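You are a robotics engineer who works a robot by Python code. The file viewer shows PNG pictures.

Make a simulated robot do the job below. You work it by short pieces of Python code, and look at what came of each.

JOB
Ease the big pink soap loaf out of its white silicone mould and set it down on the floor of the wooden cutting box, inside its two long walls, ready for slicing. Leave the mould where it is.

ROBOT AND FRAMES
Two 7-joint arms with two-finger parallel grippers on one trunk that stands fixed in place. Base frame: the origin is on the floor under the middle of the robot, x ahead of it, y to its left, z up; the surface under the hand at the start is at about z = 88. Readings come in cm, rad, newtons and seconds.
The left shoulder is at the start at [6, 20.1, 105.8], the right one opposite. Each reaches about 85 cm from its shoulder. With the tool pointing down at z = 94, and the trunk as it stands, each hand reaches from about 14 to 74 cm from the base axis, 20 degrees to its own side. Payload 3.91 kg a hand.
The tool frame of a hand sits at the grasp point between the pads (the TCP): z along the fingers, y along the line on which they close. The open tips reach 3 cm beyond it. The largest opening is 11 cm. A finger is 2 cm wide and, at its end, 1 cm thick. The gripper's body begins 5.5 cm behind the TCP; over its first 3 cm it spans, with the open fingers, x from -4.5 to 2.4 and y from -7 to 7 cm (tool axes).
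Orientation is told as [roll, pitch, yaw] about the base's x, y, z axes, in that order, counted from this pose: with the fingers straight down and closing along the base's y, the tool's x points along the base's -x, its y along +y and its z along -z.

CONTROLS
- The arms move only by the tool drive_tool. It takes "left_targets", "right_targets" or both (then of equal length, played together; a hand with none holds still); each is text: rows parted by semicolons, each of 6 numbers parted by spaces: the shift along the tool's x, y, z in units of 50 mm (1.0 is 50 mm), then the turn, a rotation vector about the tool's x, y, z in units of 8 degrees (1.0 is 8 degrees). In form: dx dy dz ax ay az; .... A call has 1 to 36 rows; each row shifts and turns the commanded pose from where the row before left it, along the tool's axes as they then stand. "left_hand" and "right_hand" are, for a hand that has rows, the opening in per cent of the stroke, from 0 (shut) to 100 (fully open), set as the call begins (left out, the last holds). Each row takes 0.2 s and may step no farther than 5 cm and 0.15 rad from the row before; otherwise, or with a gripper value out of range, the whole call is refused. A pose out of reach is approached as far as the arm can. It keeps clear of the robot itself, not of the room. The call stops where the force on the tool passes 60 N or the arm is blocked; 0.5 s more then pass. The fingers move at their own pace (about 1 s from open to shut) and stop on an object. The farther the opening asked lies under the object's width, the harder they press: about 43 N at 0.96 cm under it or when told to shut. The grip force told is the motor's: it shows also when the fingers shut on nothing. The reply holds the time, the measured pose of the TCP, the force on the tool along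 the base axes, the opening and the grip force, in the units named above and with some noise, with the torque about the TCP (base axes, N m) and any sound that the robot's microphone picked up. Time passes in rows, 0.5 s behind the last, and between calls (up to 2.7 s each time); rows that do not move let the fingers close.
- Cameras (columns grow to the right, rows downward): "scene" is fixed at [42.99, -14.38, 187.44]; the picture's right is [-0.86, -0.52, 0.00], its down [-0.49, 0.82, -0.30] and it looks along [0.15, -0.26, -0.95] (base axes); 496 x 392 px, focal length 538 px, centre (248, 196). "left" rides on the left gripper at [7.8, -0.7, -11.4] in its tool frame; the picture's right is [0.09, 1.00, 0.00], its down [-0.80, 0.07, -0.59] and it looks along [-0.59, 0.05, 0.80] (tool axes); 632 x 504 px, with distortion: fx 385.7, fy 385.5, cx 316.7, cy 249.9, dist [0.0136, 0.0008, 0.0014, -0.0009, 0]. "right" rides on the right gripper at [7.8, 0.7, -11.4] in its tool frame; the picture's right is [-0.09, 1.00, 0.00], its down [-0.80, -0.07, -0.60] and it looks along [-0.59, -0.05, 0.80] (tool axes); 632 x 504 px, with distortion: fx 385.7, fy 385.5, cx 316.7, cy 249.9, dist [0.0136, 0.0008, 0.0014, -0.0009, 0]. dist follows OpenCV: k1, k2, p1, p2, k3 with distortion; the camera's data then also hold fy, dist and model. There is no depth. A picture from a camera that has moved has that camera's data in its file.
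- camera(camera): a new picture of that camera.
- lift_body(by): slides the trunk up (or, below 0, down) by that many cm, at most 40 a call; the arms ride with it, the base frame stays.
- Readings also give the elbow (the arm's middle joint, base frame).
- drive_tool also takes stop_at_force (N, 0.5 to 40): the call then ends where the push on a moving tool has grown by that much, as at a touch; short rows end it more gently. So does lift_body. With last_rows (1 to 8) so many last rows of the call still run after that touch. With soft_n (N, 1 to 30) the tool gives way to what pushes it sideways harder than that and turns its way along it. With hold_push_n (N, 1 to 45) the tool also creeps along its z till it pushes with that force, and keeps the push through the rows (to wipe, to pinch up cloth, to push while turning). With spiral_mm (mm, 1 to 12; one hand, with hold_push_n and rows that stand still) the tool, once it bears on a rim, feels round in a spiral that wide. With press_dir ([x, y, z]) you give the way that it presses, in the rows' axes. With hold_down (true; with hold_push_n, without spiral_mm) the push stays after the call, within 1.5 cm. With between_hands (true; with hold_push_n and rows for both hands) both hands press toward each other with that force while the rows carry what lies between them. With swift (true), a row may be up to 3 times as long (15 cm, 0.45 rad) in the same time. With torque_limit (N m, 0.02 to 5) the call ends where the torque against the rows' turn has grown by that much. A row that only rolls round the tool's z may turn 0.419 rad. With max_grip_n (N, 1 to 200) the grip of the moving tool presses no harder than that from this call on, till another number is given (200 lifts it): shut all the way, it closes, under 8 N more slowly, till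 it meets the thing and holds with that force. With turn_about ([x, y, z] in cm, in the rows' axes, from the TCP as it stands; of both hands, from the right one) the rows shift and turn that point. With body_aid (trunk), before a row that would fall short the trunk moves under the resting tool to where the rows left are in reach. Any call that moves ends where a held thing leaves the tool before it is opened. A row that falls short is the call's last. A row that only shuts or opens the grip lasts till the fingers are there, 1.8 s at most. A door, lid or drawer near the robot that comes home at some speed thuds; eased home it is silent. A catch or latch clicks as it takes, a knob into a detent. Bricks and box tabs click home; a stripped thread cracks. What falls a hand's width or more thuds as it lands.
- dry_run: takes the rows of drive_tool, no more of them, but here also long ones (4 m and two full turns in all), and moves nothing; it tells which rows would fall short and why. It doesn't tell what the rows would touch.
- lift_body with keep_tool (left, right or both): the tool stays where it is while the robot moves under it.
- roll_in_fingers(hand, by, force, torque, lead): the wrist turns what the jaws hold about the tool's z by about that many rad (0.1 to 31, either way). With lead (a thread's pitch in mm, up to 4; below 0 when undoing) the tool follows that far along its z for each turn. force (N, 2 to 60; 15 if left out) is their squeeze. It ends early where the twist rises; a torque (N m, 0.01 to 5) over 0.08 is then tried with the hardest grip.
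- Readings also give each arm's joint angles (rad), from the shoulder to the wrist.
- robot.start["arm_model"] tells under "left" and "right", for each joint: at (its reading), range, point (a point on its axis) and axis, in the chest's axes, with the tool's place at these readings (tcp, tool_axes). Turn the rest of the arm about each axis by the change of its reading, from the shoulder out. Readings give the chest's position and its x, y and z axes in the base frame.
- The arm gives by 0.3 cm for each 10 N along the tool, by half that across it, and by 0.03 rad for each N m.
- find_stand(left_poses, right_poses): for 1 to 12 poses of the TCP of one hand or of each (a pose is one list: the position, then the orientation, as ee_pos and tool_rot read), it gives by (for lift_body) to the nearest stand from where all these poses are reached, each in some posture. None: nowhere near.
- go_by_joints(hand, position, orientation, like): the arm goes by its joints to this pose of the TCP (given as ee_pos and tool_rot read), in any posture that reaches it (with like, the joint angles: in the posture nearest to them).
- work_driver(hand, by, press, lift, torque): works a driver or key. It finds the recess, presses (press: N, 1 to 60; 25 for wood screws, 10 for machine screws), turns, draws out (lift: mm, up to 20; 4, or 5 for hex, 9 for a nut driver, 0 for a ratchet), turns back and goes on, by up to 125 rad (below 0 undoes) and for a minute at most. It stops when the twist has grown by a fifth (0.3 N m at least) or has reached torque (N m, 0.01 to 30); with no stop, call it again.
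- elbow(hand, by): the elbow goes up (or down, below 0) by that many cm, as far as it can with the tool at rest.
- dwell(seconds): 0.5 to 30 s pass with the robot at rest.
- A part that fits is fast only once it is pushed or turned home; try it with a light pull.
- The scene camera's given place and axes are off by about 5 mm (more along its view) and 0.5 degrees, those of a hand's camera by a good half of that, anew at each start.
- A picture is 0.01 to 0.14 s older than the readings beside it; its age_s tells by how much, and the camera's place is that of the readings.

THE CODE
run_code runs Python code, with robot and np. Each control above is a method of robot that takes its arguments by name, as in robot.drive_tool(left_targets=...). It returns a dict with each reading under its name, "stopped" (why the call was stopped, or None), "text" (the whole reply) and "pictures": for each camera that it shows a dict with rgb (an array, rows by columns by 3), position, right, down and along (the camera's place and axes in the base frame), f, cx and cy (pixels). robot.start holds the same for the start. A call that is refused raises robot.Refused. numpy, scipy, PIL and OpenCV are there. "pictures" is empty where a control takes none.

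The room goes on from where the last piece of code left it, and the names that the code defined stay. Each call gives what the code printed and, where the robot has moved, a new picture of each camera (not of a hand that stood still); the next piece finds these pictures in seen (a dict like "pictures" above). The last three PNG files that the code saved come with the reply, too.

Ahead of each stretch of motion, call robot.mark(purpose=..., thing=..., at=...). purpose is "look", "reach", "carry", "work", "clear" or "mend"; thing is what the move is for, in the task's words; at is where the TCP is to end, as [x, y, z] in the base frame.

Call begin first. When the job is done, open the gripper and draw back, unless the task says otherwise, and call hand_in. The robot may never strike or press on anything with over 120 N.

Request:
begin()

```text
The code runs in /workdir/runs/start0.
t: 0.0
left_ee_pos: [44.44, 0.01, 116.65]
left_tool_rot: [0.002, -0.001, -0.001]
left_contact_force: [0.4, -0.4, 0.1]
left_torque: [-0.01, -0.01, -0.02]
left_width: 10.98
left_gripper_force: 0.1
left_joint angles: [-0.682, 0.56, -0.042, 1.208, -0.257, 1.588, 0.668]
left_elbow: [19.85, 19.25, 136.71]
right_ee_pos: [35.27, -45.86, 114.29]
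right_tool_rot: [0.001, 0.001, 0.0]
right_contact_force: [0.1, -0.4, 0.8]
right_torque: [0.0, 0.04, 0.0]
right_width: 10.98
right_gripper_force: 0.1
right_joint angles: [0.476, 0.038, 0.026, 1.457, -0.316, 1.492, -0.45]
right_elbow: [7.46, -32.56, 137.59]
trunk travel left (down, up): [-50.2, 8.8]
chest position: [0.19, -0.29, 105.77]
chest axes: [[1.0, 0.0, -0.0015], [0.0, 1.0, 0.001], [0.0015, -0.001, 1.0]]
at 0 s; pictures: scene, right, left
```

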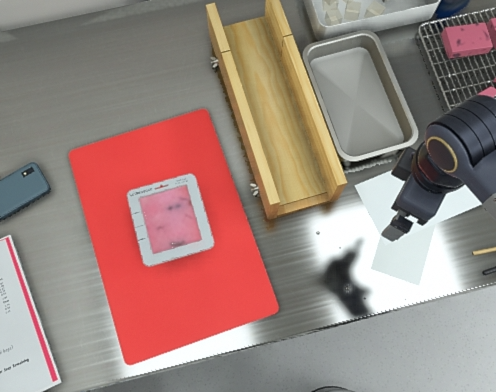

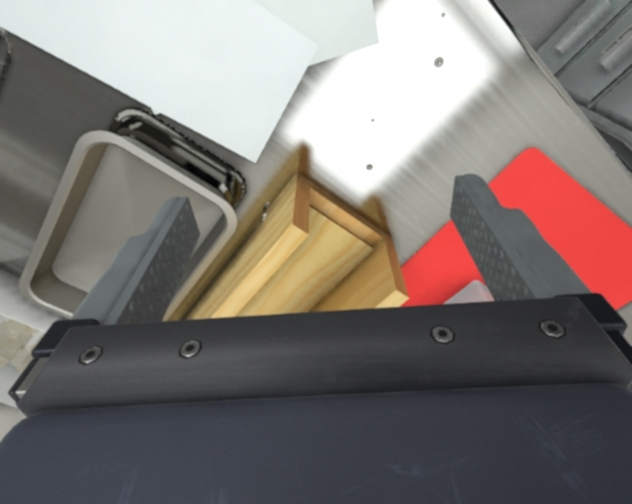

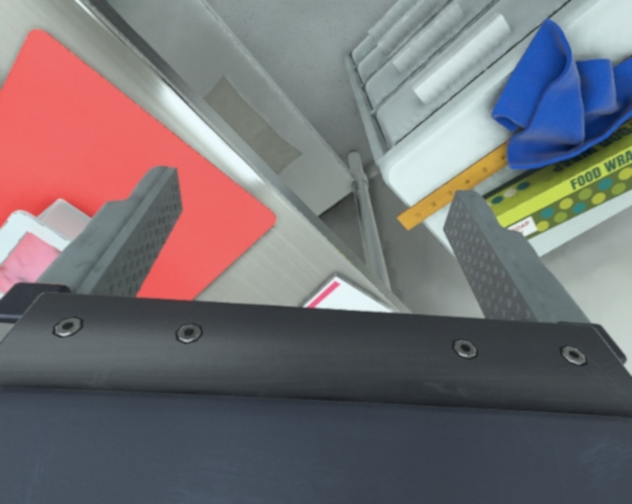

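```python
import numpy as np, cv2
from PIL import Image
S=robot.start
print({k:v for k,v in S.items() if k not in('pictures','text')})
for k,p in S['pictures'].items():
    print(k,{a:b for a,b in p.items() if a!='rgb'})
def crop(p,x0,y0,x1,y1,s,name):
    im=Image.fromarray(p['rgb'] if isinstance(p,dict) else p).crop((x0,y0,x1,y1)).resize((int((x1-x0)*s),int((y1-y0)*s)),Image.BICUBIC)
    im.save(name)
sc=S['pictures']['scene']
crop(sc,110,155,240,285,7,'a.png')
crop(sc,190,0,370,240,4,'b.png')
crop(S['pictures']['left'],0,170,160,330,6,'c.png')
```

```text
{'stopped': None, 't': 0.0, 'left_ee_pos': [44.44, 0.01, 116.65], 'left_tool_rot': [0.002, -0.001, -0.001], 'left_contact_force': [0.4, -0.4, 0.1], 'left_torque': [-0.01, -0.01, -0.02], 'left_width': 10.98, 'left_gripper_force': 0.1, 'left_joint angles': [-0.682, 0.56, -0.042, 1.208, -0.257, 1.588, 0.668], 'left_elbow': [19.85, 19.25, 136.71], 'right_ee_pos': [35.27, -45.86, 114.29], 'right_tool_rot': [0.001, 0.001, 0.0], 'right_contact_force': [0.1, -0.4, 0.8], 'right_torque': [0.0, 0.04, 0.0], 'right_width': 10.98, 'right_gripper_force': 0.1, 'right_joint angles': [0.476, 0.038, 0.026, 1.457, -0.316, 1.492, -0.45], 'right_elbow': [7.46, -32.56, 137.59], 'trunk travel left (down, up)': [-50.2, 8.8], 'chest position': [0.19, -0.29, 105.77], 'chest axes': [[1.0, 0.0, -0.0015], [0.0, 1.0, 0.001], [0.0015, -0.001, 1.0]], 'arm_model': {'left': {'at': [-0.68312, 0.55973, -0.04136, 1.20759, -0.25569, 1.58895, 0.66881], 'range': [[-2.25147, 2.25147], [-1.46608, 2.05949], [-2.56563, 2.56563], [0.03491, 2.6529], [-2.86234, 2.86234], [-2.00713, 2.00713], [-3.00197, 3.00197]], 'point': [[5.87, 14.71, -15.1], [5.85, 20.25, 0.01], [10.01, 20.01, 9.25], [19.72, 19.46, 30.82], [27.55, 13.27, 31.03], [44.2, 0.12, 31.46], [44.21, 0.11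, 24.46]], 'axis': [[-0.0014, 0.3438, 0.939], [0.6317, 0.7283, -0.2657], [-0.4105, 0.0234, -0.9116], [0.6039, 0.756, -0.2525], [-0.7845, 0.6198, -0.0206], [0.6199, 0.7847, 0.0004], [-0.0021, 0.0012, 1.0]], 'slides': [False, False, False, False, False, False, False], 'tcp': [44.24, 0.09, 10.96], 'tool_axes': [[-1.0, -0.0001, -0.0021], [-0.0001, 1.0, -0.0012], [0.0021, -0.0012, -1.0]]}, 'right': {'at': [0.47682, 0.03805, 0.02635, 1.45718, -0.31521, 1.49243, -0.45012], 'range': [[-2.25147, 2.25147], [-1.46608, 2.05949], [-2.56563, 2.56563], [0.03491, 2.6529], [-2.86234, 2.86234], [-2.00713, 2.00713], [-3.00197, 3.00197]], 'point': [[5.87, -14.53, -15.07], [5.85, -20.04, 0.05], [6.18, -23.67, 9.51], [6.94, -32.14, 31.59], [15.91, -36.47, 30.83], [34.96, -45.68, 29.21], [34.97, -45.68, 22.21]], 'axis': [[0.0014, 0.342, -0.9397], [0.4585, 0.8349, 0.3045], [0.0325, -0.3582, 0.9331], [0.4349, 0.8456, 0.3094], [0.8978, -0.4338, -0.0762], [0.4351, 0.9004, 0.0003], [0.002, -0.0007, -1.0]], 'slides': [False, False, False, False, False, False, False], 'tcp': [35.0, -45.69, 8.71], 'tool_axes': [[-1.0, 0.0001, -0.002], [0.0001, 1.0, -0.0007], [0.002, -0.0007, -1.0]]}}}
scene {'position': array([ 42.99, -14.38, 187.44]), 'right': array([-0.8566, -0.516 ,  0.    ]), 'down': array([-0.4922,  0.817 , -0.3003]), 'along': array([ 0.155 , -0.2573, -0.9538]), 'f': 538.5, 'cx': 248.0, 'cy': 196.0, 'age_s': 0.046}
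right {'position': array([ 27.68, -45.3 , 125.71]), 'right': array([0.089 , 0.996 , 0.0019]), 'down': array([ 0.8005, -0.0728,  0.5949]), 'along': array([ 0.5927, -0.0515, -0.8038]), 'f': 385.7, 'cx': 316.7, 'cy': 249.9, 'fy': 385.5, 'dist': array([ 0.0136,  0.0008,  0.0014, -0.0009,  0.    ]), 'model': 'radial', 'age_s': 0.056}
left {'position': array([ 36.75,  -0.85, 127.9 ]), 'right': array([-8.850e-02,  9.961e-01, -3.000e-04]), 'down': array([0.8017, 0.0714, 0.5935]), 'along': array([ 0.5912,  0.0524, -0.8048]), 'f': 385.7, 'cx': 316.7, 'cy': 249.9, 'fy': 385.5, 'dist': array([ 0.0136,  0.0008,  0.0014, -0.0009,  0.    ]), 'model': 'radial', 'age_s': 0.025}
at 0 s; pictures: a.png, b.png, c.png
```

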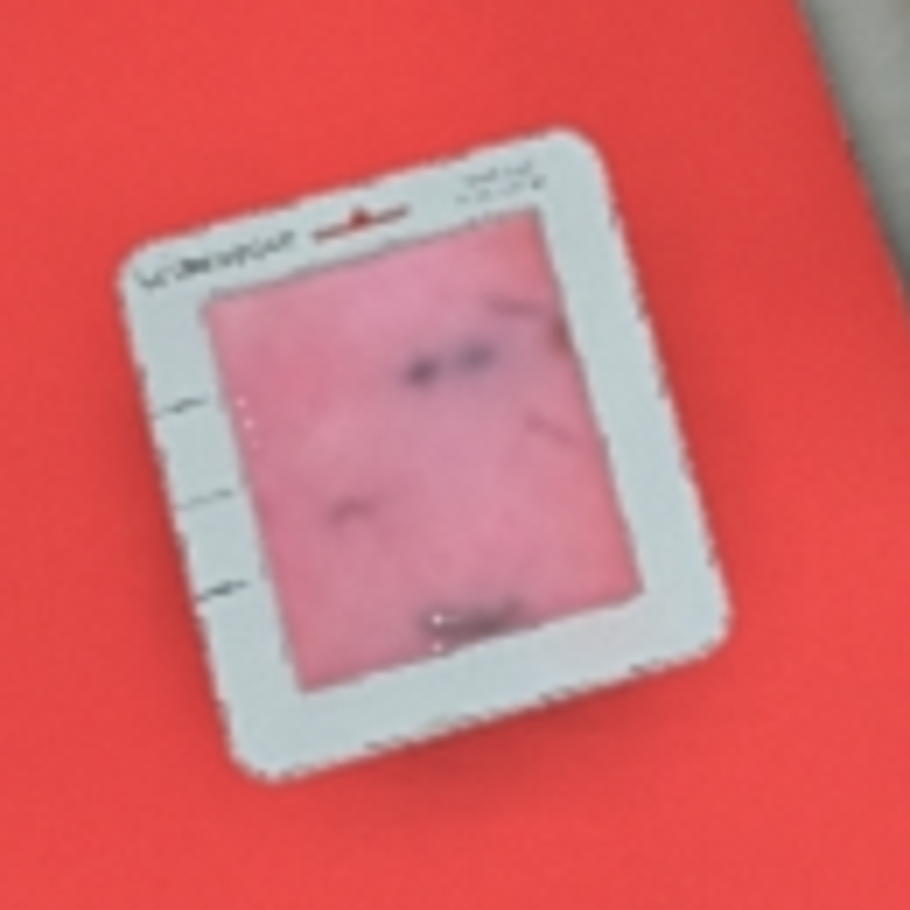

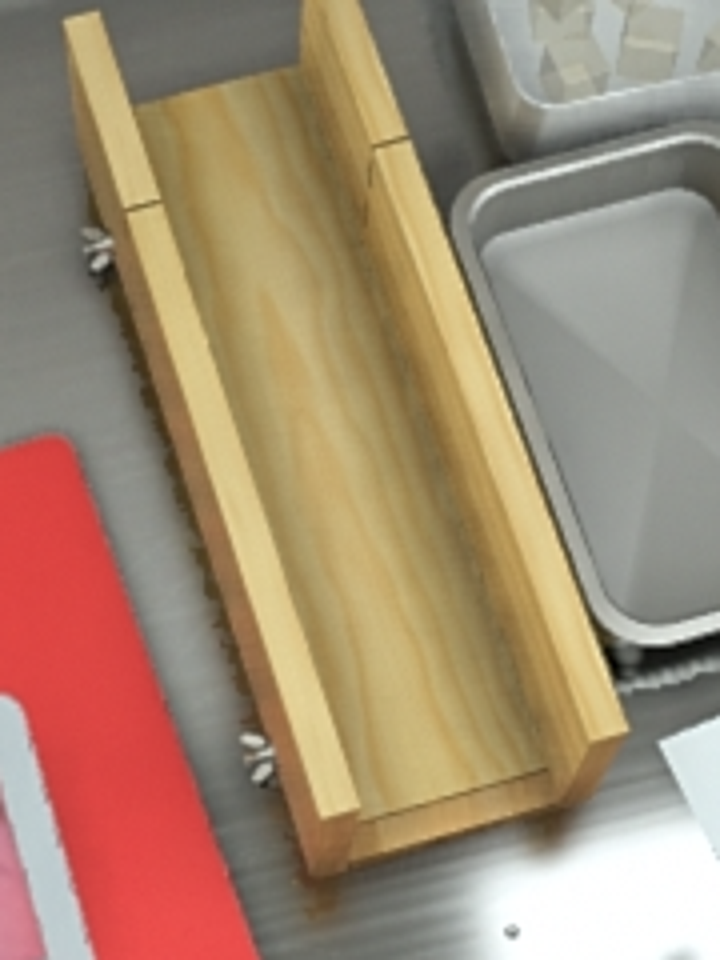

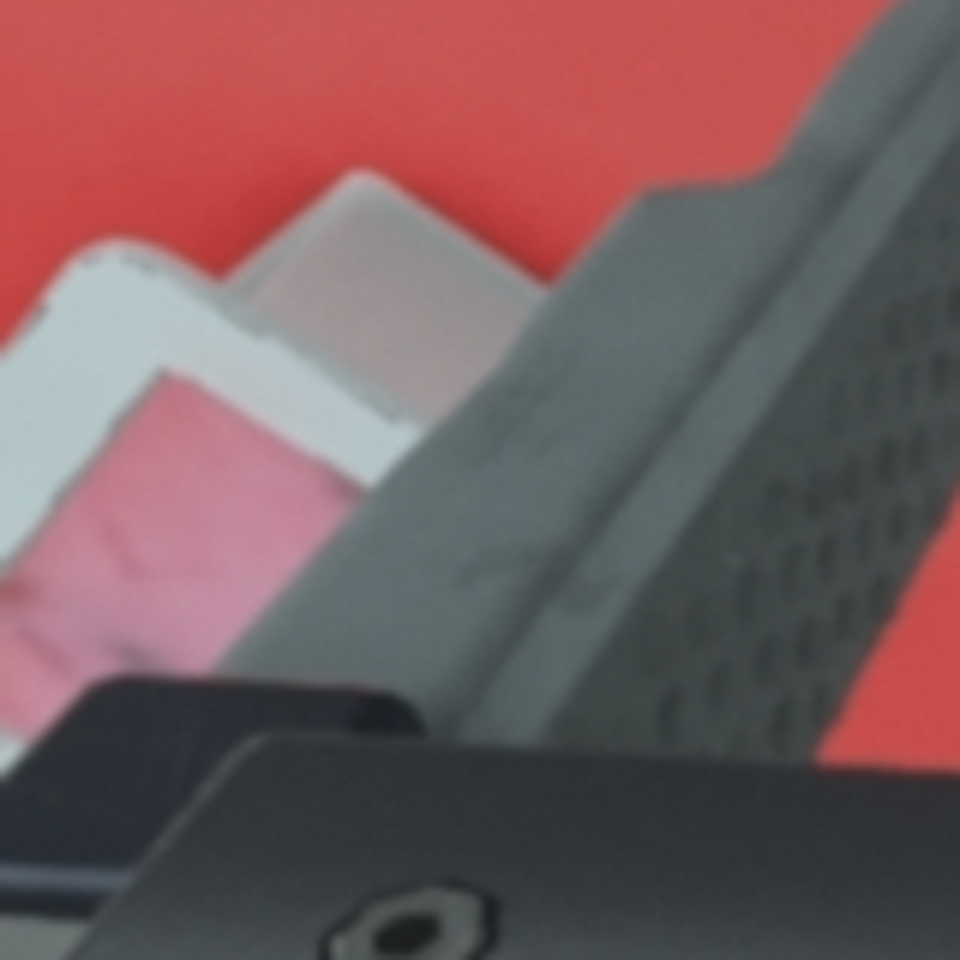

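```python
def ray(p,u,v):
    if 'dist' in p:
        K=np.array([[p['f'],0,p['cx']],[0,p['fy'],p['cy']],[0,0,1]])
        x,y=cv2.undistortPoints(np.array([[[u,v]]],float),K,np.array(p['dist']))[0,0]
    else:
        x=(u-p['cx'])/p['f'];y=(v-p['cy'])/p['f']
    d=np.array(p['along'])+x*np.array(p['right'])+y*np.array(p['down'])
    return np.array(p['position'],float),d/np.linalg.norm(d)
def onz(p,u,v,z):
    o,d=ray(p,u,v);return o+d*(z-o[2])/d[2]
def tri(*obs):
    A=np.zeros((3,3));b=np.zeros(3);R=[]
    for p,u,v in obs:
        o,d=ray(p,u,v);M=np.eye(3)-np.outer(d,d);A+=M;b+=M@o;R.append((M,o))
    x=np.linalg.solve(A,b)
    return x,[float(np.linalg.norm(M@(x-o))) for M,o in R]
def proj(p,X):
    d=np.array(X,float)-p['position']
    z=d@p['along'];x=d@p['right']/z;y=d@p['down']/z
    if 'dist' in p:
        k1,k2,p1,p2,k3=p['dist'];r=x*x+y*y;f=1+k1*r+k2*r*r
        x,y=x*f+2*p1*x*y+p2*(r+2*x*x),y*f+p1*(r+2*y*y)+2*p2*x*y
    return np.array([p['cx']+p['f']*x,p['cy']+p.get('fy',p['f'])*y])
def avg(cam,n=6):
    ps=[robot.camera(camera=cam)['pictures'][cam] for i in range(n)]
    p=dict(ps[0]);p['rgb']=np.mean([q['rgb'].astype(float) for q in ps],0).round().astype(np.uint8)
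    for k in('position','right','down','along'):p[k]=np.mean([q[k] for q in ps],0)
    return p
np.set_printoptions(precision=2,suppress=True)
sc0=avg('scene');L0=avg('left');R0=avg('right')
crop(sc0,110,155,240,285,7,'a.png')
crop(R0,400,230,540,330,7,'b.png')
crop(L0,0,180,120,300,8,'c.png')
print(tri((sc0,110+641/7,155+592/7),(L0,165/6,170+370/6)))
print(tri((sc0,110+720/7,155+645/7),(L0,120/6,170+238/6)))
print('mat corner',tri((sc0,278.5,312),(L0,37,29),(R0,533,147)))
print('mat corner',tri((sc0,127,364),(L0,276,218)))
print('box',tri((sc0,190+318/4,818/4),(R0,409,297)))
print('box',tri((sc0,190+628/4,732/4),(R0,293,224)))
```

```text
(array([ 60.96, -28.12,  95.13]), [0.16467670777715215, 0.16467670777714316])
(array([ 58.54, -28.07,  94.93]), [0.11107051144818735, 0.11107051144819526])
mat corner (array([ 43.56, -25.08,  88.91]), [0.5247802580528671, 0.22715902138611702, 0.5474257229469774])
mat corner (array([61.32, -3.61, 88.58]), [0.06418832706275551, 0.06418832706274924])
box (array([ 53.42, -38.82,  99.23]), [0.05502362100211625, 0.05502362100211993])
box (array([ 43.84, -48.61, 100.2 ]), [0.05119256013252848, 0.05119256013248587])
at 0 s; pictures: a.png, b.png, c.png
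```

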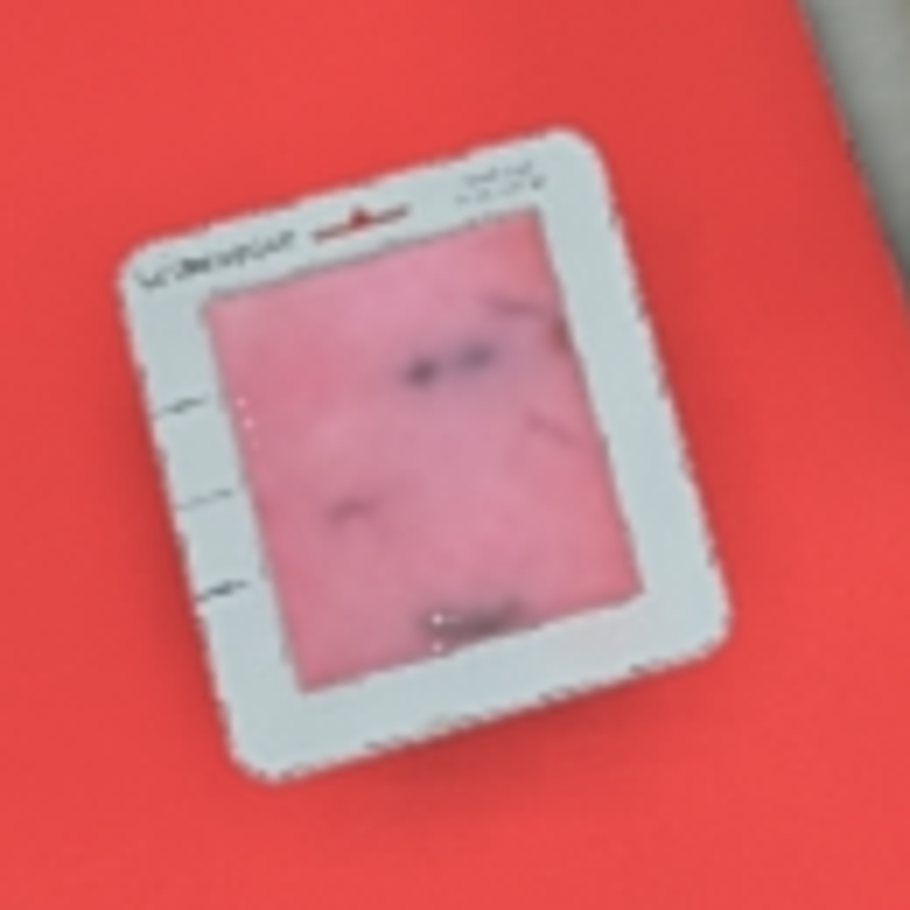

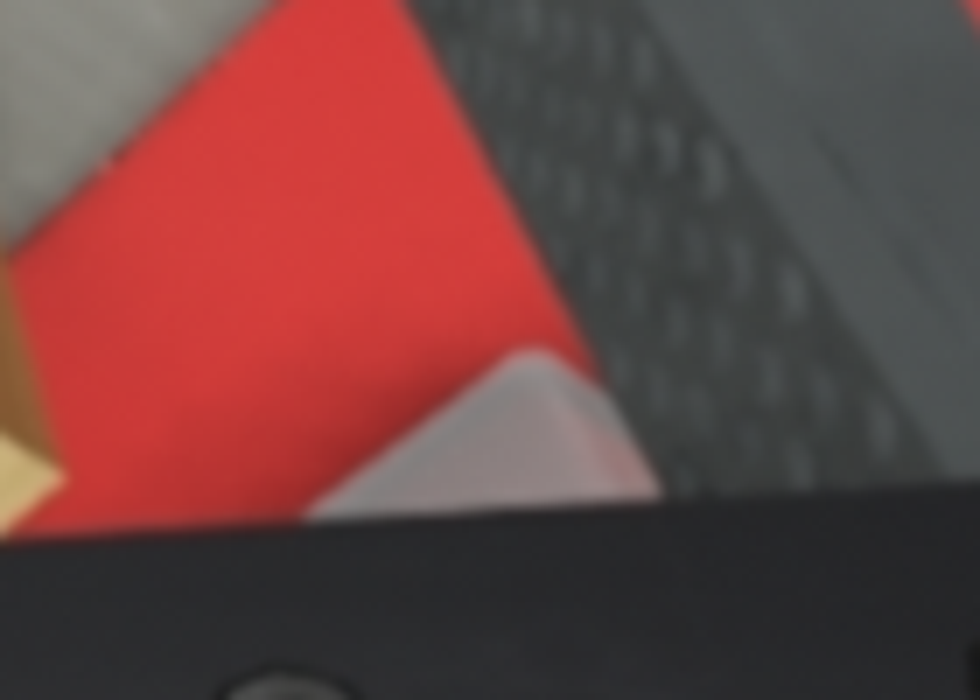

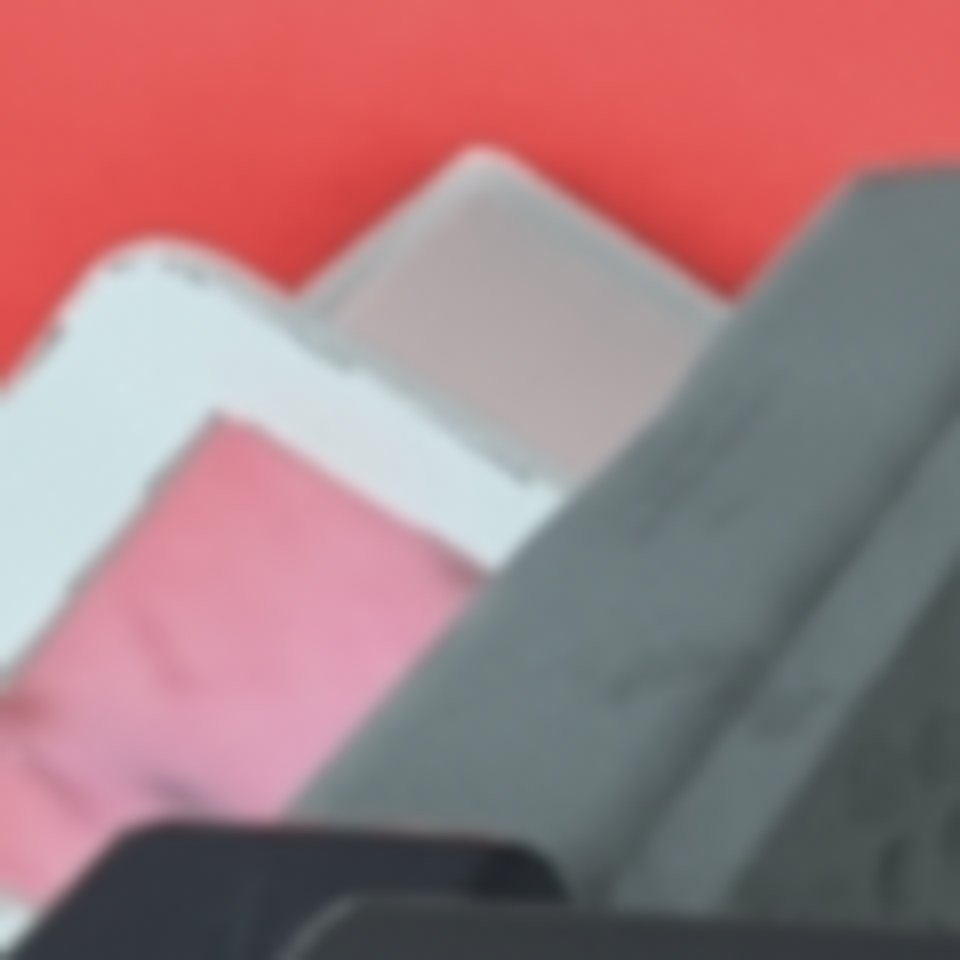

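```python
def s7(u,v):return 110+u/7-0.5+0.5/7,155+v/7-0.5+0.5/7
soap=[onz(sc0,*s7(*q),95) for q in [(204,302),(540,207),(643,592),(301,693)]]
print(np.array(soap));print([np.linalg.norm(soap[i]-soap[i-1]) for i in range(4)],np.mean(soap,0))
rim=[onz(sc0,*s7(*q),95) for q in [(108,252),(594,115),(742,645),(243,792)]]
print(np.array(rim));print([np.linalg.norm(rim[i]-rim[i-1]) for i in range(4)],np.mean(rim,0))
print('bottom corner',tri((L0,480/8,180+145/8),(R0,400+533/7,230+347/7)))
print(onz(L0,480/8,180+145/8,88.4),onz(R0,400+533/7,230+347/7,88.4))
def s4(u,v):return 190+u/4-.4,v/4-.4
for n,q,z in [('Lwall near out',(318,818),99.5),('Lwall near in',(359,808),99.5),('R near in',(588,742),99.5),('R near out',(628,732),99.5),('L far out',(63,20),99.5),('L far in',(99,11),99.5),('slotL',(162,203),99.5),('slotR',(373,148),99.5),('floor near L',(357,822),90.5),('floor near R',(548,768),90.5),('floor far R',(303,65),90.5),('floor far L',(134,107),90.5)]:
    print(n,onz(sc0,*s4(*q),z))
crop(R0,170,130,430,330,4,'b.png')
crop(sc0,0,0,496,392,2.4,'a.png')
```

```text
[[ 74.68 -28.9   95.  ]
 [ 68.69 -35.52  95.  ]
 [ 60.92 -28.3   95.  ]
 [ 66.82 -21.74  95.  ]]
[np.float64(10.628233802965925), np.float64(8.922130585042092), np.float64(10.606283854256807), np.float64(8.822374922686713)] [ 67.78 -28.61  95.  ]
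[[ 77.57 -28.74  95.  ]
 [ 68.86 -38.37  95.  ]
 [ 58.07 -28.43  95.  ]
 [ 66.66 -18.95  95.  ]]
[np.float64(14.657281433100112), np.float64(12.979366550332722), np.float64(14.670069494440666), np.float64(12.791462862116223)] [ 67.79 -28.62  95.  ]
bottom corner (array([ 60.93, -28.12,  88.91]), [0.23385575526746877, 0.23385575526744903])
[ 60.98 -28.33  88.4 ] [ 61.7  -27.86  88.4 ]
Lwall near out [ 53.45 -38.72  99.5 ]
Lwall near in [ 52.18 -40.01  99.5 ]
R near in [ 45.22 -47.67  99.5 ]
R near out [ 43.96 -48.96  99.5 ]
L far out [ 84.29 -67.    99.5 ]
L far in [ 83.07 -68.33  99.5 ]
slotL [ 74.9  -60.85  99.5 ]
slotR [ 67.93 -68.53  99.5 ]
floor near L [ 52.86 -41.99  90.5 ]
floor near R [ 46.45 -48.95  90.5 ]
floor far R [ 76.17 -76.55  90.5 ]
floor far L [ 82.44 -69.76  90.5 ]
at 0 s; pictures: b.png, a.png
```

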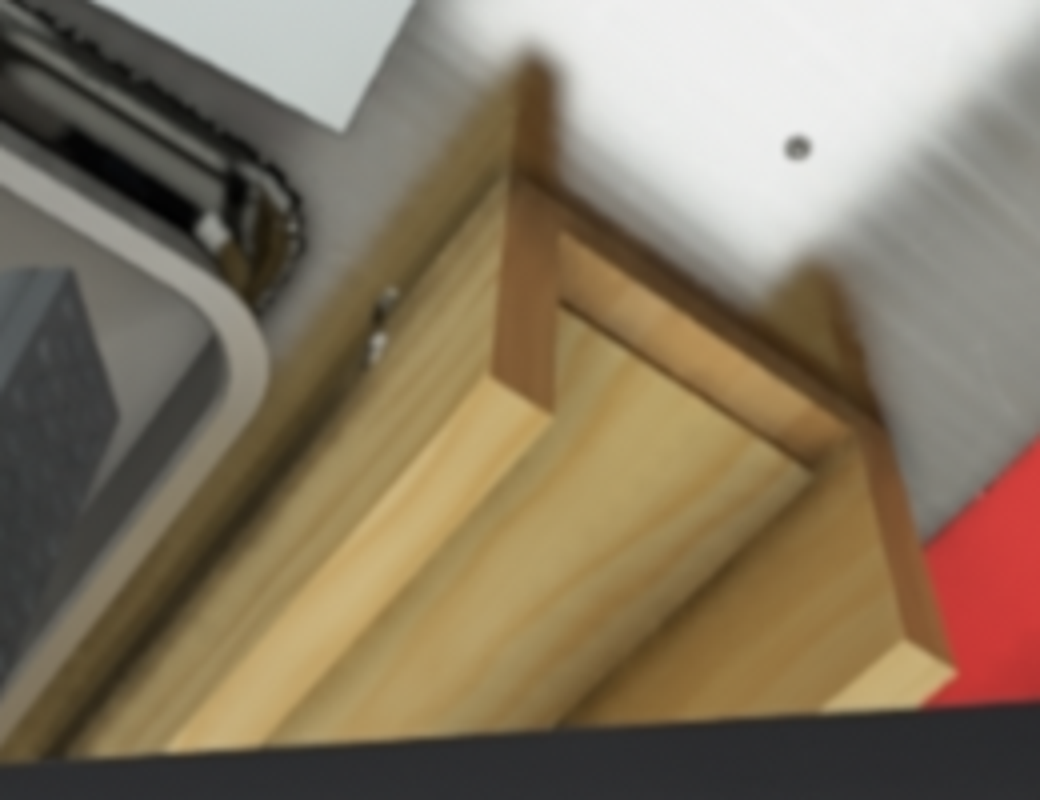

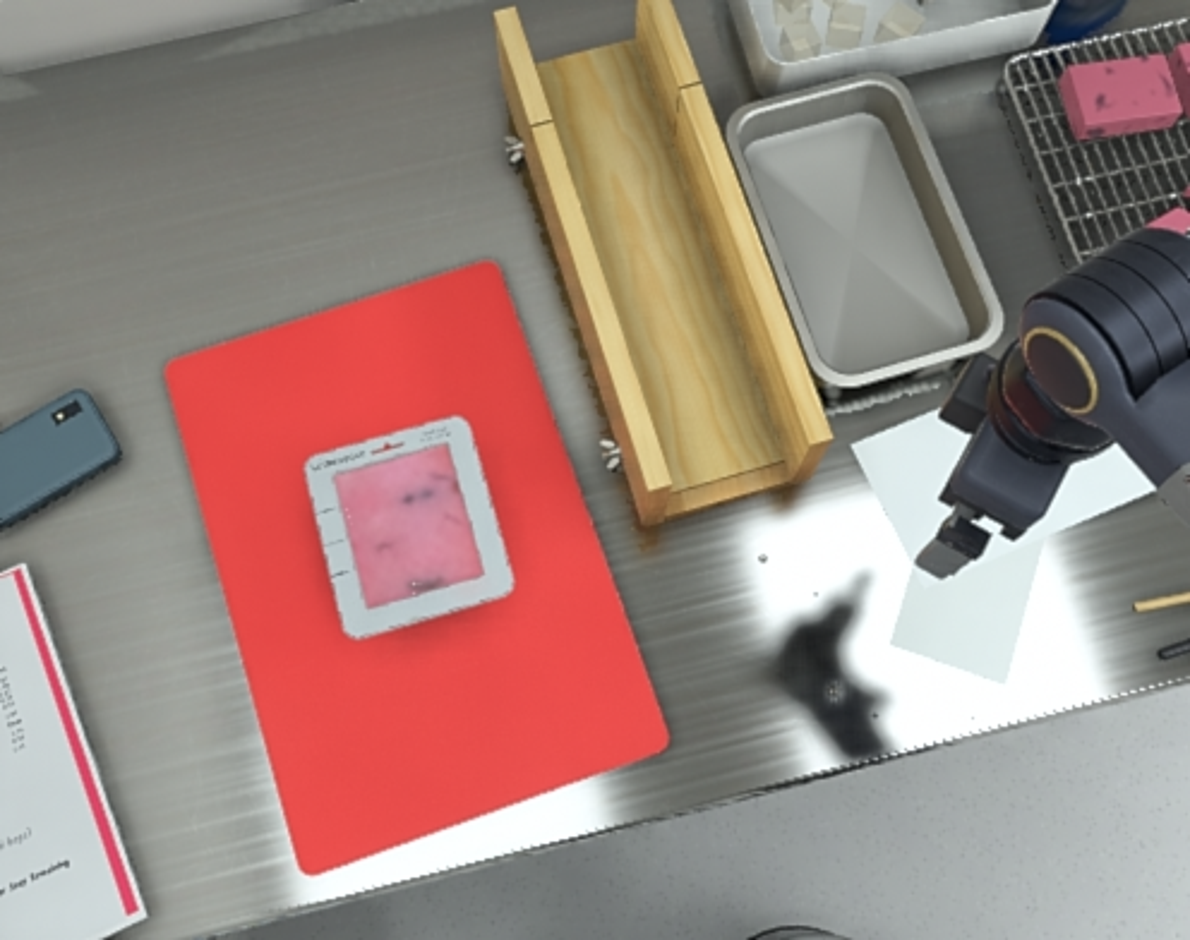

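```python
from scipy.spatial.transform import Rotation as Rot, Slerp
RT0=np.diag([-1.,1,-1])
def R_of(rpy):return Rot.from_euler('xyz',rpy).as_matrix()@RT0
def rpy_of(R):return Rot.from_matrix(R@RT0).as_euler('xyz')
last=dict(S)
def pose(h):return np.array(last[h+'_ee_pos'],float),R_of(last[h+'_tool_rot'])
def seg(p0,R0_,p1,R1,n=None,step=3.0,ast=0.12):
    a=Rot.from_matrix(R0_.T@R1).as_rotvec()
    if n is None:n=max(1,int(np.ceil(max(np.linalg.norm(p1-p0)/step,np.linalg.norm(a)/ast))))
    return [(p0+(p1-p0)*k/n,R0_@Rot.from_rotvec(a*k/n).as_matrix()) for k in range(1,n+1)]
def rows(p,R,path):
    out=[]
    for q,Q in path:
        d=R.T@(q-p)/5;a=np.degrees(Rot.from_matrix(R.T@Q).as_rotvec())/8
        out.append(' '.join('%.5f'%x for x in (*d,*a)));p,R=q,Q
    return '; '.join(out)
def show(r,hs=('left','right')):
    print('t',r.get('t'),'stopped',r['stopped'])
    for h in hs:
        if h+'_ee_pos' in r:print(h,r[h+'_ee_pos'],'uwz',loc(r[h+'_ee_pos']),r[h+'_tool_rot'],'F',r[h+'_contact_force'],'T',r[h+'_torque'],'w',r[h+'_width'],'g',r[h+'_gripper_force'])
    for k in r:
        if 'sound' in k or 'hear' in k:print(k,r[k])
def drive(**kw):
    r=robot.drive_tool(**kw);last.update(r);show(r);return r
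sp=np.array(soap);C=sp.mean(0)
U=(sp[0]+sp[1]-sp[2]-sp[3]);U/=np.linalg.norm(U)
W_=(sp[0]+sp[3]-sp[1]-sp[2]);W_/=np.linalg.norm(W_)
th=(np.arctan2(U[1],U[0])+np.arctan2(W_[1],W_[0])-np.pi/2)/2;print(np.degrees(th))
U=np.array([np.cos(th),np.sin(th),0]);W=np.array([-np.sin(th),np.cos(th),0]);Z=np.array([0,0,1.])
C0=np.array([C[0],C[1],0])
def P(u,w,z):return C0+u*U+w*W+z*Z
def loc(p):d=np.array(p)-C0;return np.array([d@U,d@W,d[2]])
def locv(d):d=np.array(d);return np.array([d@U,d@W,d[2]])
p,R=pose('right');Rg=R_of([0,0,th+np.pi/2])
print(robot.dry_run(right_targets=rows(p,R,[(P(0,-5,107),Rg),(P(0,0,100),Rg),(P(0,0,94),Rg),(P(0,0,110),Rg),(P(6,-24,110),Rg),(P(6,-24,96),Rg)]))['text'])
print(loc([6,20.1,105.8]),loc([6,-20.1,105.8]),loc([48.7,-43.84,99.5]),loc(last['left_ee_pos']),loc(last['right_ee_pos']))
```

```text
-42.34975057381485
right hand would fall short: row 4, 5 (row 4: joint 4 at its end (1 is at the shoulder); short by 5.6 cm and 0.0 rad; another posture of the arm reaches the last pose; with body_aid the robot looks for a place from which the rows are in reach)
[-78.47  -5.61 105.8 ] [-51.39 -35.32 105.8 ] [ -3.84 -24.1   99.5 ] [-36.53   5.43 116.65] [-12.41 -34.64 114.29]
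at 0 s; pictures: scene
```

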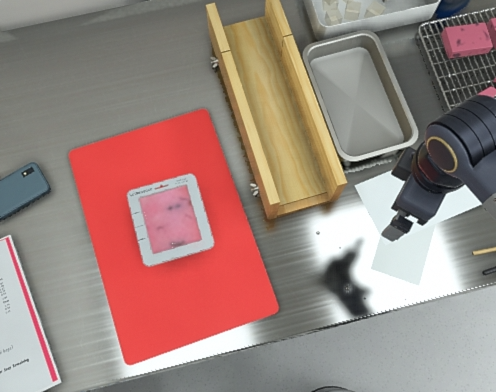

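```python
tgt=P(0,-5,106)
robot.mark(purpose='reach',thing='pink soap loaf',at=list(map(float,tgt)))
r=robot.lift_body(by=8);last.update(r);show(r)
def ease(p0,R0_,p1,R1,n):
    a=Rot.from_matrix(R0_.T@R1).as_rotvec();out=[]
    for k in range(1,n+1):
        s=k/n;s=0.5*s+0.5*(0.5-0.5*np.cos(np.pi*s))
        out.append((p0+(p1-p0)*s,R0_@Rot.from_rotvec(a*s).as_matrix()))
    return out
p,R=pose('right')
r=drive(right_targets=rows(p,R,ease(p,R,tgt,Rg,11)))
```

```text
t 1.5 stopped None
left [44.61, -0.11, 124.6] uwz [-36.32   5.46 124.6 ] [0.004, 0.001, -0.001] F [0.5, 0.6, 0.3] T [-0.03, 0.02, 0.02] w 10.98 g 0.0
right [35.39, -45.95, 122.17] uwz [-12.26 -34.63 122.17] [0.003, 0.001, 0.0] F [-0.1, -0.4, -0.1] T [0.0, 0.03, -0.01] w 10.98 g 0.0
t 4.8 stopped None
left [44.6, -0.21, 124.76] uwz [-36.26   5.38 124.76] [0.004, 0.001, -0.001] F [0.9, -0.3, 0.1] T [-0.02, -0.01, 0.01] w 10.98 g 0.0
right [64.32, -32.3, 106.29] uwz [ -0.07  -5.05 106.29] [-0.005, -0.001, 0.83] F [0.7, 0.2, 0.2] T [-0.03, 0.01, 0.01] w 10.98 g 0.1
at 5 s; pictures: scene, right, left
```

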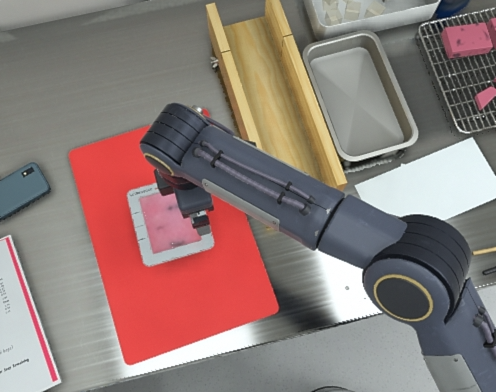

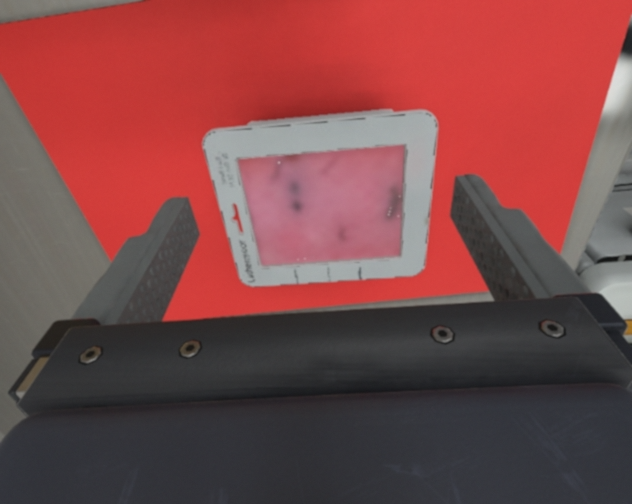

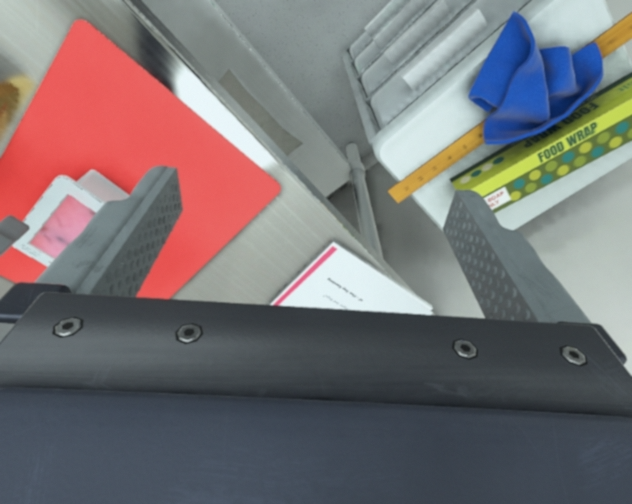

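```python
R1=avg('right');L1=avg('left');sc1=avg('scene')
crop(R1,190,95,450,300,5,'a.png')
crop(L1,0,155,140,285,7,'b.png')
```

```text
at 5 s; pictures: a.png, b.png
```

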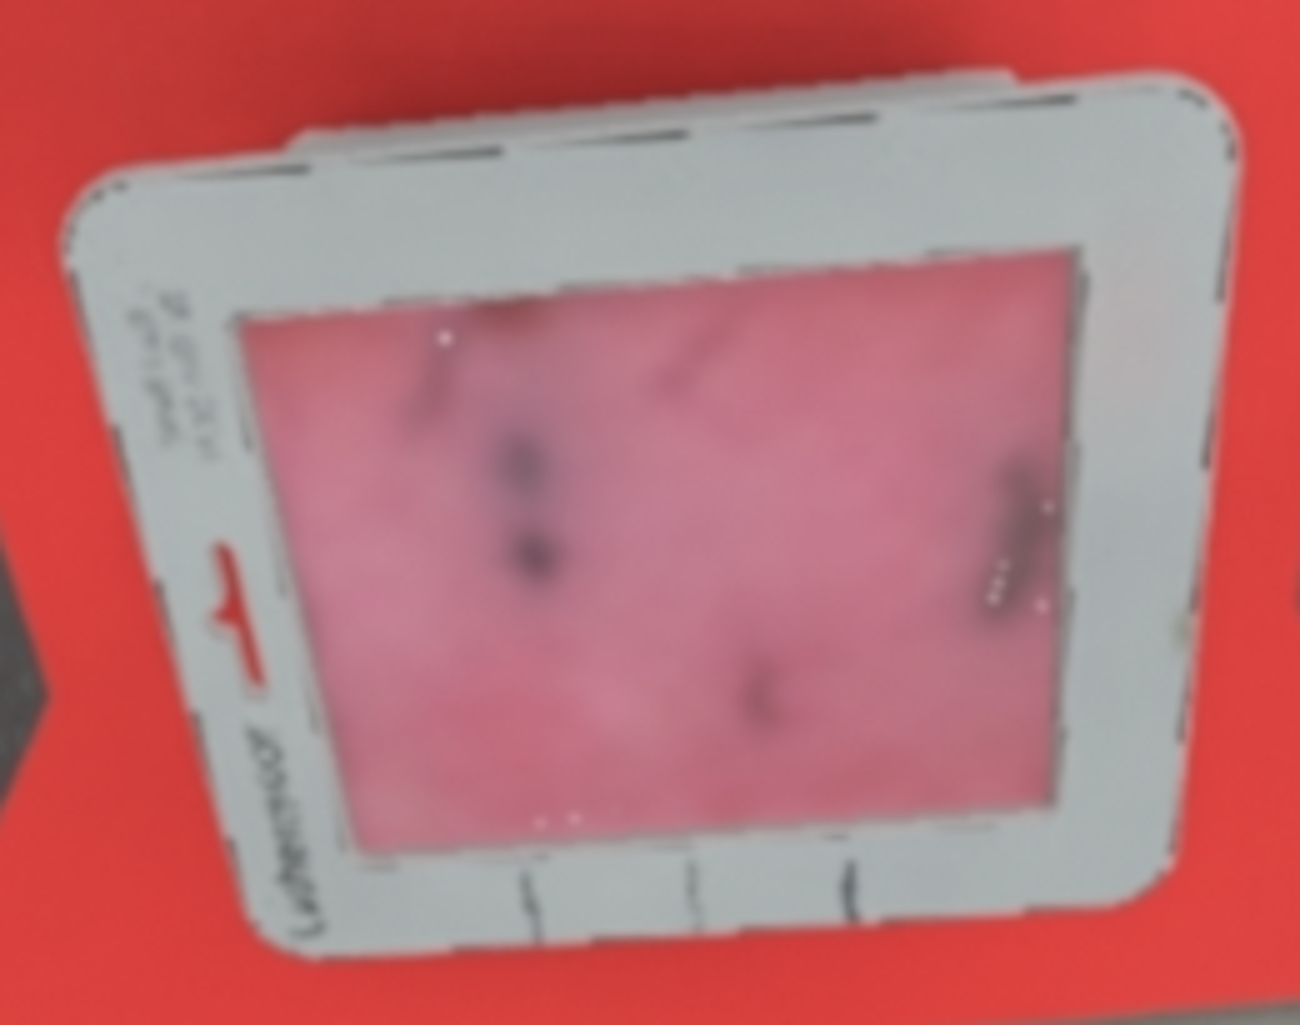

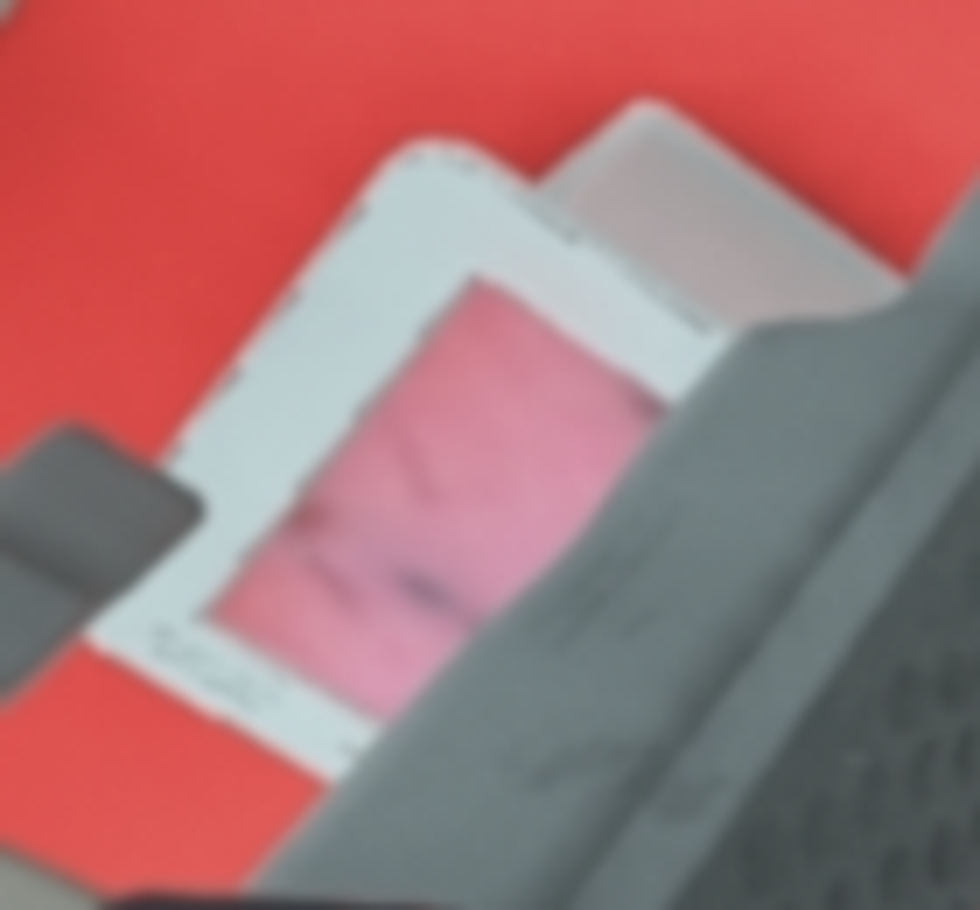

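```python
def cc(x0,y0,s):return lambda u,v:(x0+(u+.5)/s-.5,y0+(v+.5)/s-.5)
r5=cc(190,95,5);l7=cc(0,155,7)
for n,a,b,c in [('far left',(204,302),(356,856),None),('far right',(540,207),(238,320),(205,612)),('near right',(643,592),(1078,250),(476,277)),('near left',(301,693),(1053,803),None),('spot',(422,371),(534,557),(412,583)),('slot',(360,218),(228,617),None)]:
    obs=[(sc0,*s7(*a)),(R1,*r5(*b))]+([(L1,*l7(*c))] if c else [])
    x,e=tri(*obs);print(n,loc(x),np.round(e,2),' R1 on 95:',loc(onz(R1,*r5(*b),95)),' on 94.5:',loc(onz(R1,*r5(*b),94.5)))
    if c:print('   R+L',loc(tri(*obs[1:])[0]),tri(*obs[1:])[1])
for q in [(300,170),(1070,98),(1240,160),(1175,860),(1100,906),(320,960),(250,915),(65,260)]:print(q,loc(onz(R1,*r5(*q),94.7)))
for q in [(305,132),(1010,70)]:print(q,loc(onz(R1,*r5(*q),88.3)))
# finger tips in the tool frame
p,R=pose('right')
for n,uv,y in [('a',(187,197),-5.5),('b',(170,198),-6.3),('c',(199,233),-5.5),('d',(456,177),5.5),('e',(451,213),5.5)]:
    o,d=ray(R1,*uv);o=R.T@(o-p);d=R.T@d;print(n,o+d*(y-o[1])/d[1])
crop(R1,430,160,600,320,6,'a.png')
```

```text
far left [ 4.97  4.34 95.81] [0.03 0.03]  R1 on 95: [ 5.15  4.96 95.  ]  on 94.5: [ 5.28  5.36 94.5 ]
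far right [ 4.97 -4.14 95.44] [0.4  0.34 0.24]  R1 on 95: [ 5.09 -3.59 95.  ]  on 94.5: [ 5.22 -3.39 94.5 ]
   R+L [ 4.89 -3.93 95.37] [0.198051359042431, 0.19805135904242782]
near right [-5.29 -4.08 95.4 ] [0.32 0.37 0.11]  R1 on 95: [-5.23 -3.56 95.  ]  on 94.5: [-5.33 -3.36 94.5 ]
   R+L [-5.24 -3.91 95.33] [0.21584537052246167, 0.21584537052244526]
near left [-5.28  4.49 95.36] [0.16 0.16]  R1 on 95: [-5.23  4.89 95.  ]  on 94.5: [-5.33  5.28 94.5 ]
spot [ 1.49 -1.   95.9 ] [0.47 0.54 0.99]  R1 on 95: [ 1.86  0.08 95.  ]  on 94.5: [ 1.92  0.37 94.5 ]
   R+L [ 1.33 -1.3  96.1 ] [0.7520007223718279, 0.7520007223718329]
slot [ 5.86 -0.04 96.18] [0.06 0.06]  R1 on 95: [ 6.15  0.64 95.  ]  on 94.5: [ 6.31  0.94 94.5 ]
(300, 170) [ 4.02 -5.28 94.7 ]
(1070, 98) [-5.11 -5.3  94.7 ]
(1240, 160) [-7.16 -4.38 94.7 ]
(1175, 860) [-7.18  6.38 94.7 ]
(1100, 906) [-6.09  7.21 94.7 ]
(320, 960) [ 6.18  7.24 94.7 ]
(250, 915) [ 7.09  6.22 94.7 ]
(65, 260) [ 7.12 -4.43 94.7 ]
(305, 132) [ 5.18 -3.75 88.3 ]
(1010, 70) [-5.42 -3.71 88.3 ]
a [ 0.35 -5.5   3.15]
b [ 0.29 -6.3   3.31]
c [-1.49 -5.5   3.17]
d [0.55 5.5  2.59]
e [-1.11  5.5   2.6 ]
at 5 s; pictures: a.png
```

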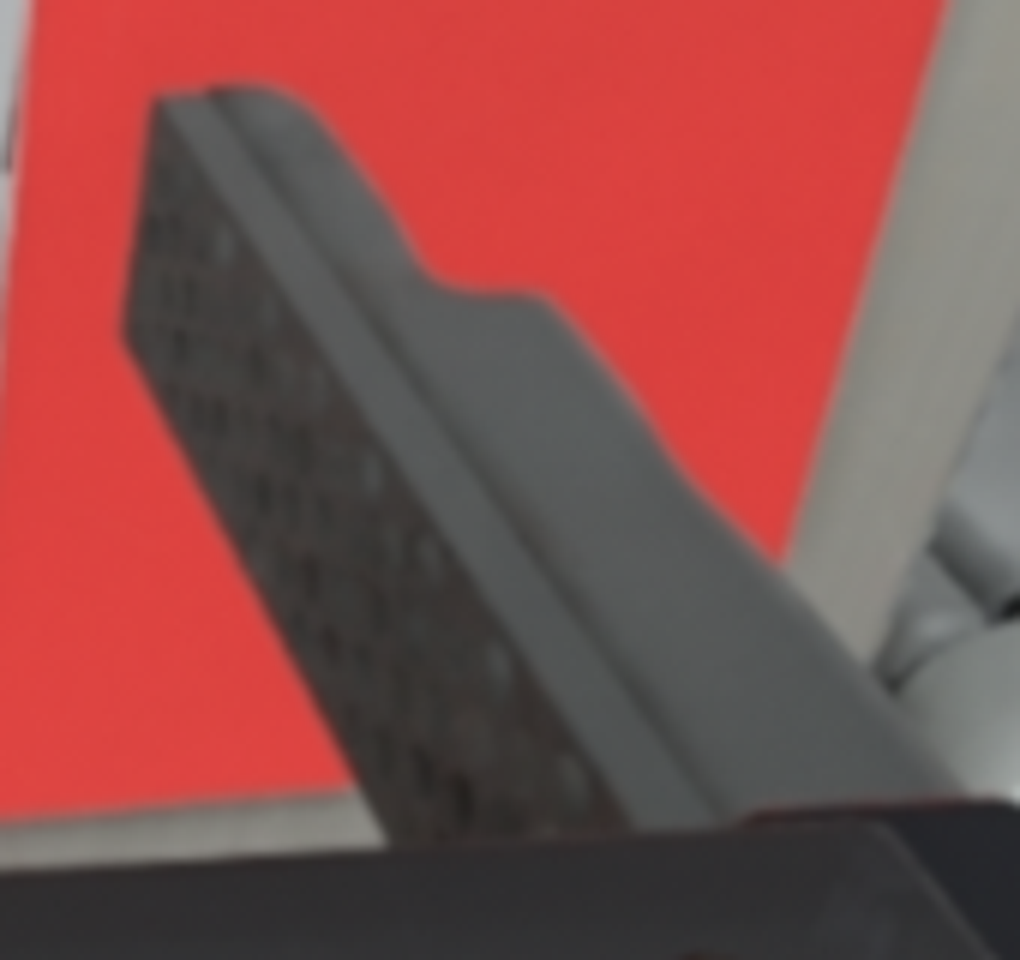

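```python
def Rleft(t):
    t=np.radians(t);z=np.cos(t)*U-np.sin(t)*Z;y=W;return np.c_[np.cross(y,z),y,z]
RL=Rleft(30)
pl,Rl=pose('left');pr,Rr=pose('right')
tl=P(-12.5,0.1,100.0);tr=P(-0.1,0.1,99.6)
n=14
lp=ease(pl,Rl,tl,RL,n)
rp=ease(pr,Rr,tr,Rg,n)
print(robot.dry_run(left_targets=rows(pl,Rl,lp+[(P(-5.5,0,97.7),RL)]*3),right_targets=rows(pr,Rr,rp+[(tr,Rg),(P(0,0,95.5),Rg),(P(0,0,106),Rg)]))['text'])
print(rpy_of(RL))
```

```text
every row is in reach
[-0.   -1.05 -0.74]
at 5 s; pictures: scene
```

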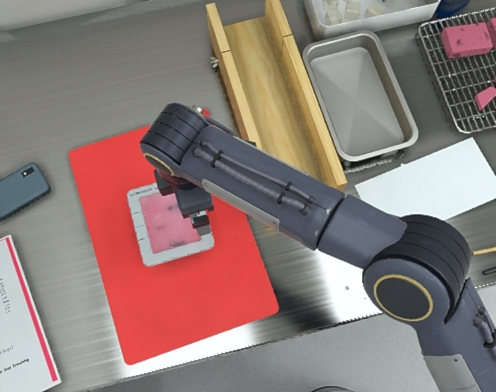

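```python
robot.mark(purpose='reach',thing='pink soap loaf and its white silicone mould',at=list(map(float,tr)))
r=drive(left_targets=rows(pl,Rl,lp),right_targets=rows(pr,Rr,rp))
R2=avg('right');L2=avg('left')
crop(R2,130,60,530,340,3,'a.png')
crop(L2,100,30,550,330,2.6,'b.png')
```

```text
t 8.7 stopped None
left [58.49, -20.0, 99.93] uwz [-12.67   0.11  99.93] [-0.01, -1.045, -0.728] F [0.2, 0.6, -0.2] T [-0.03, 0.04, 0.01] w 10.98 g 0.0
right [67.76, -28.39, 99.49] uwz [-0.16  0.15 99.49] [0.0, 0.0, 0.838] F [0.7, -0.6, 0.4] T [0.0, -0.03, 0.01] w 10.98 g 0.0
at 9 s; pictures: scene, right, left, a.png, b.png
```

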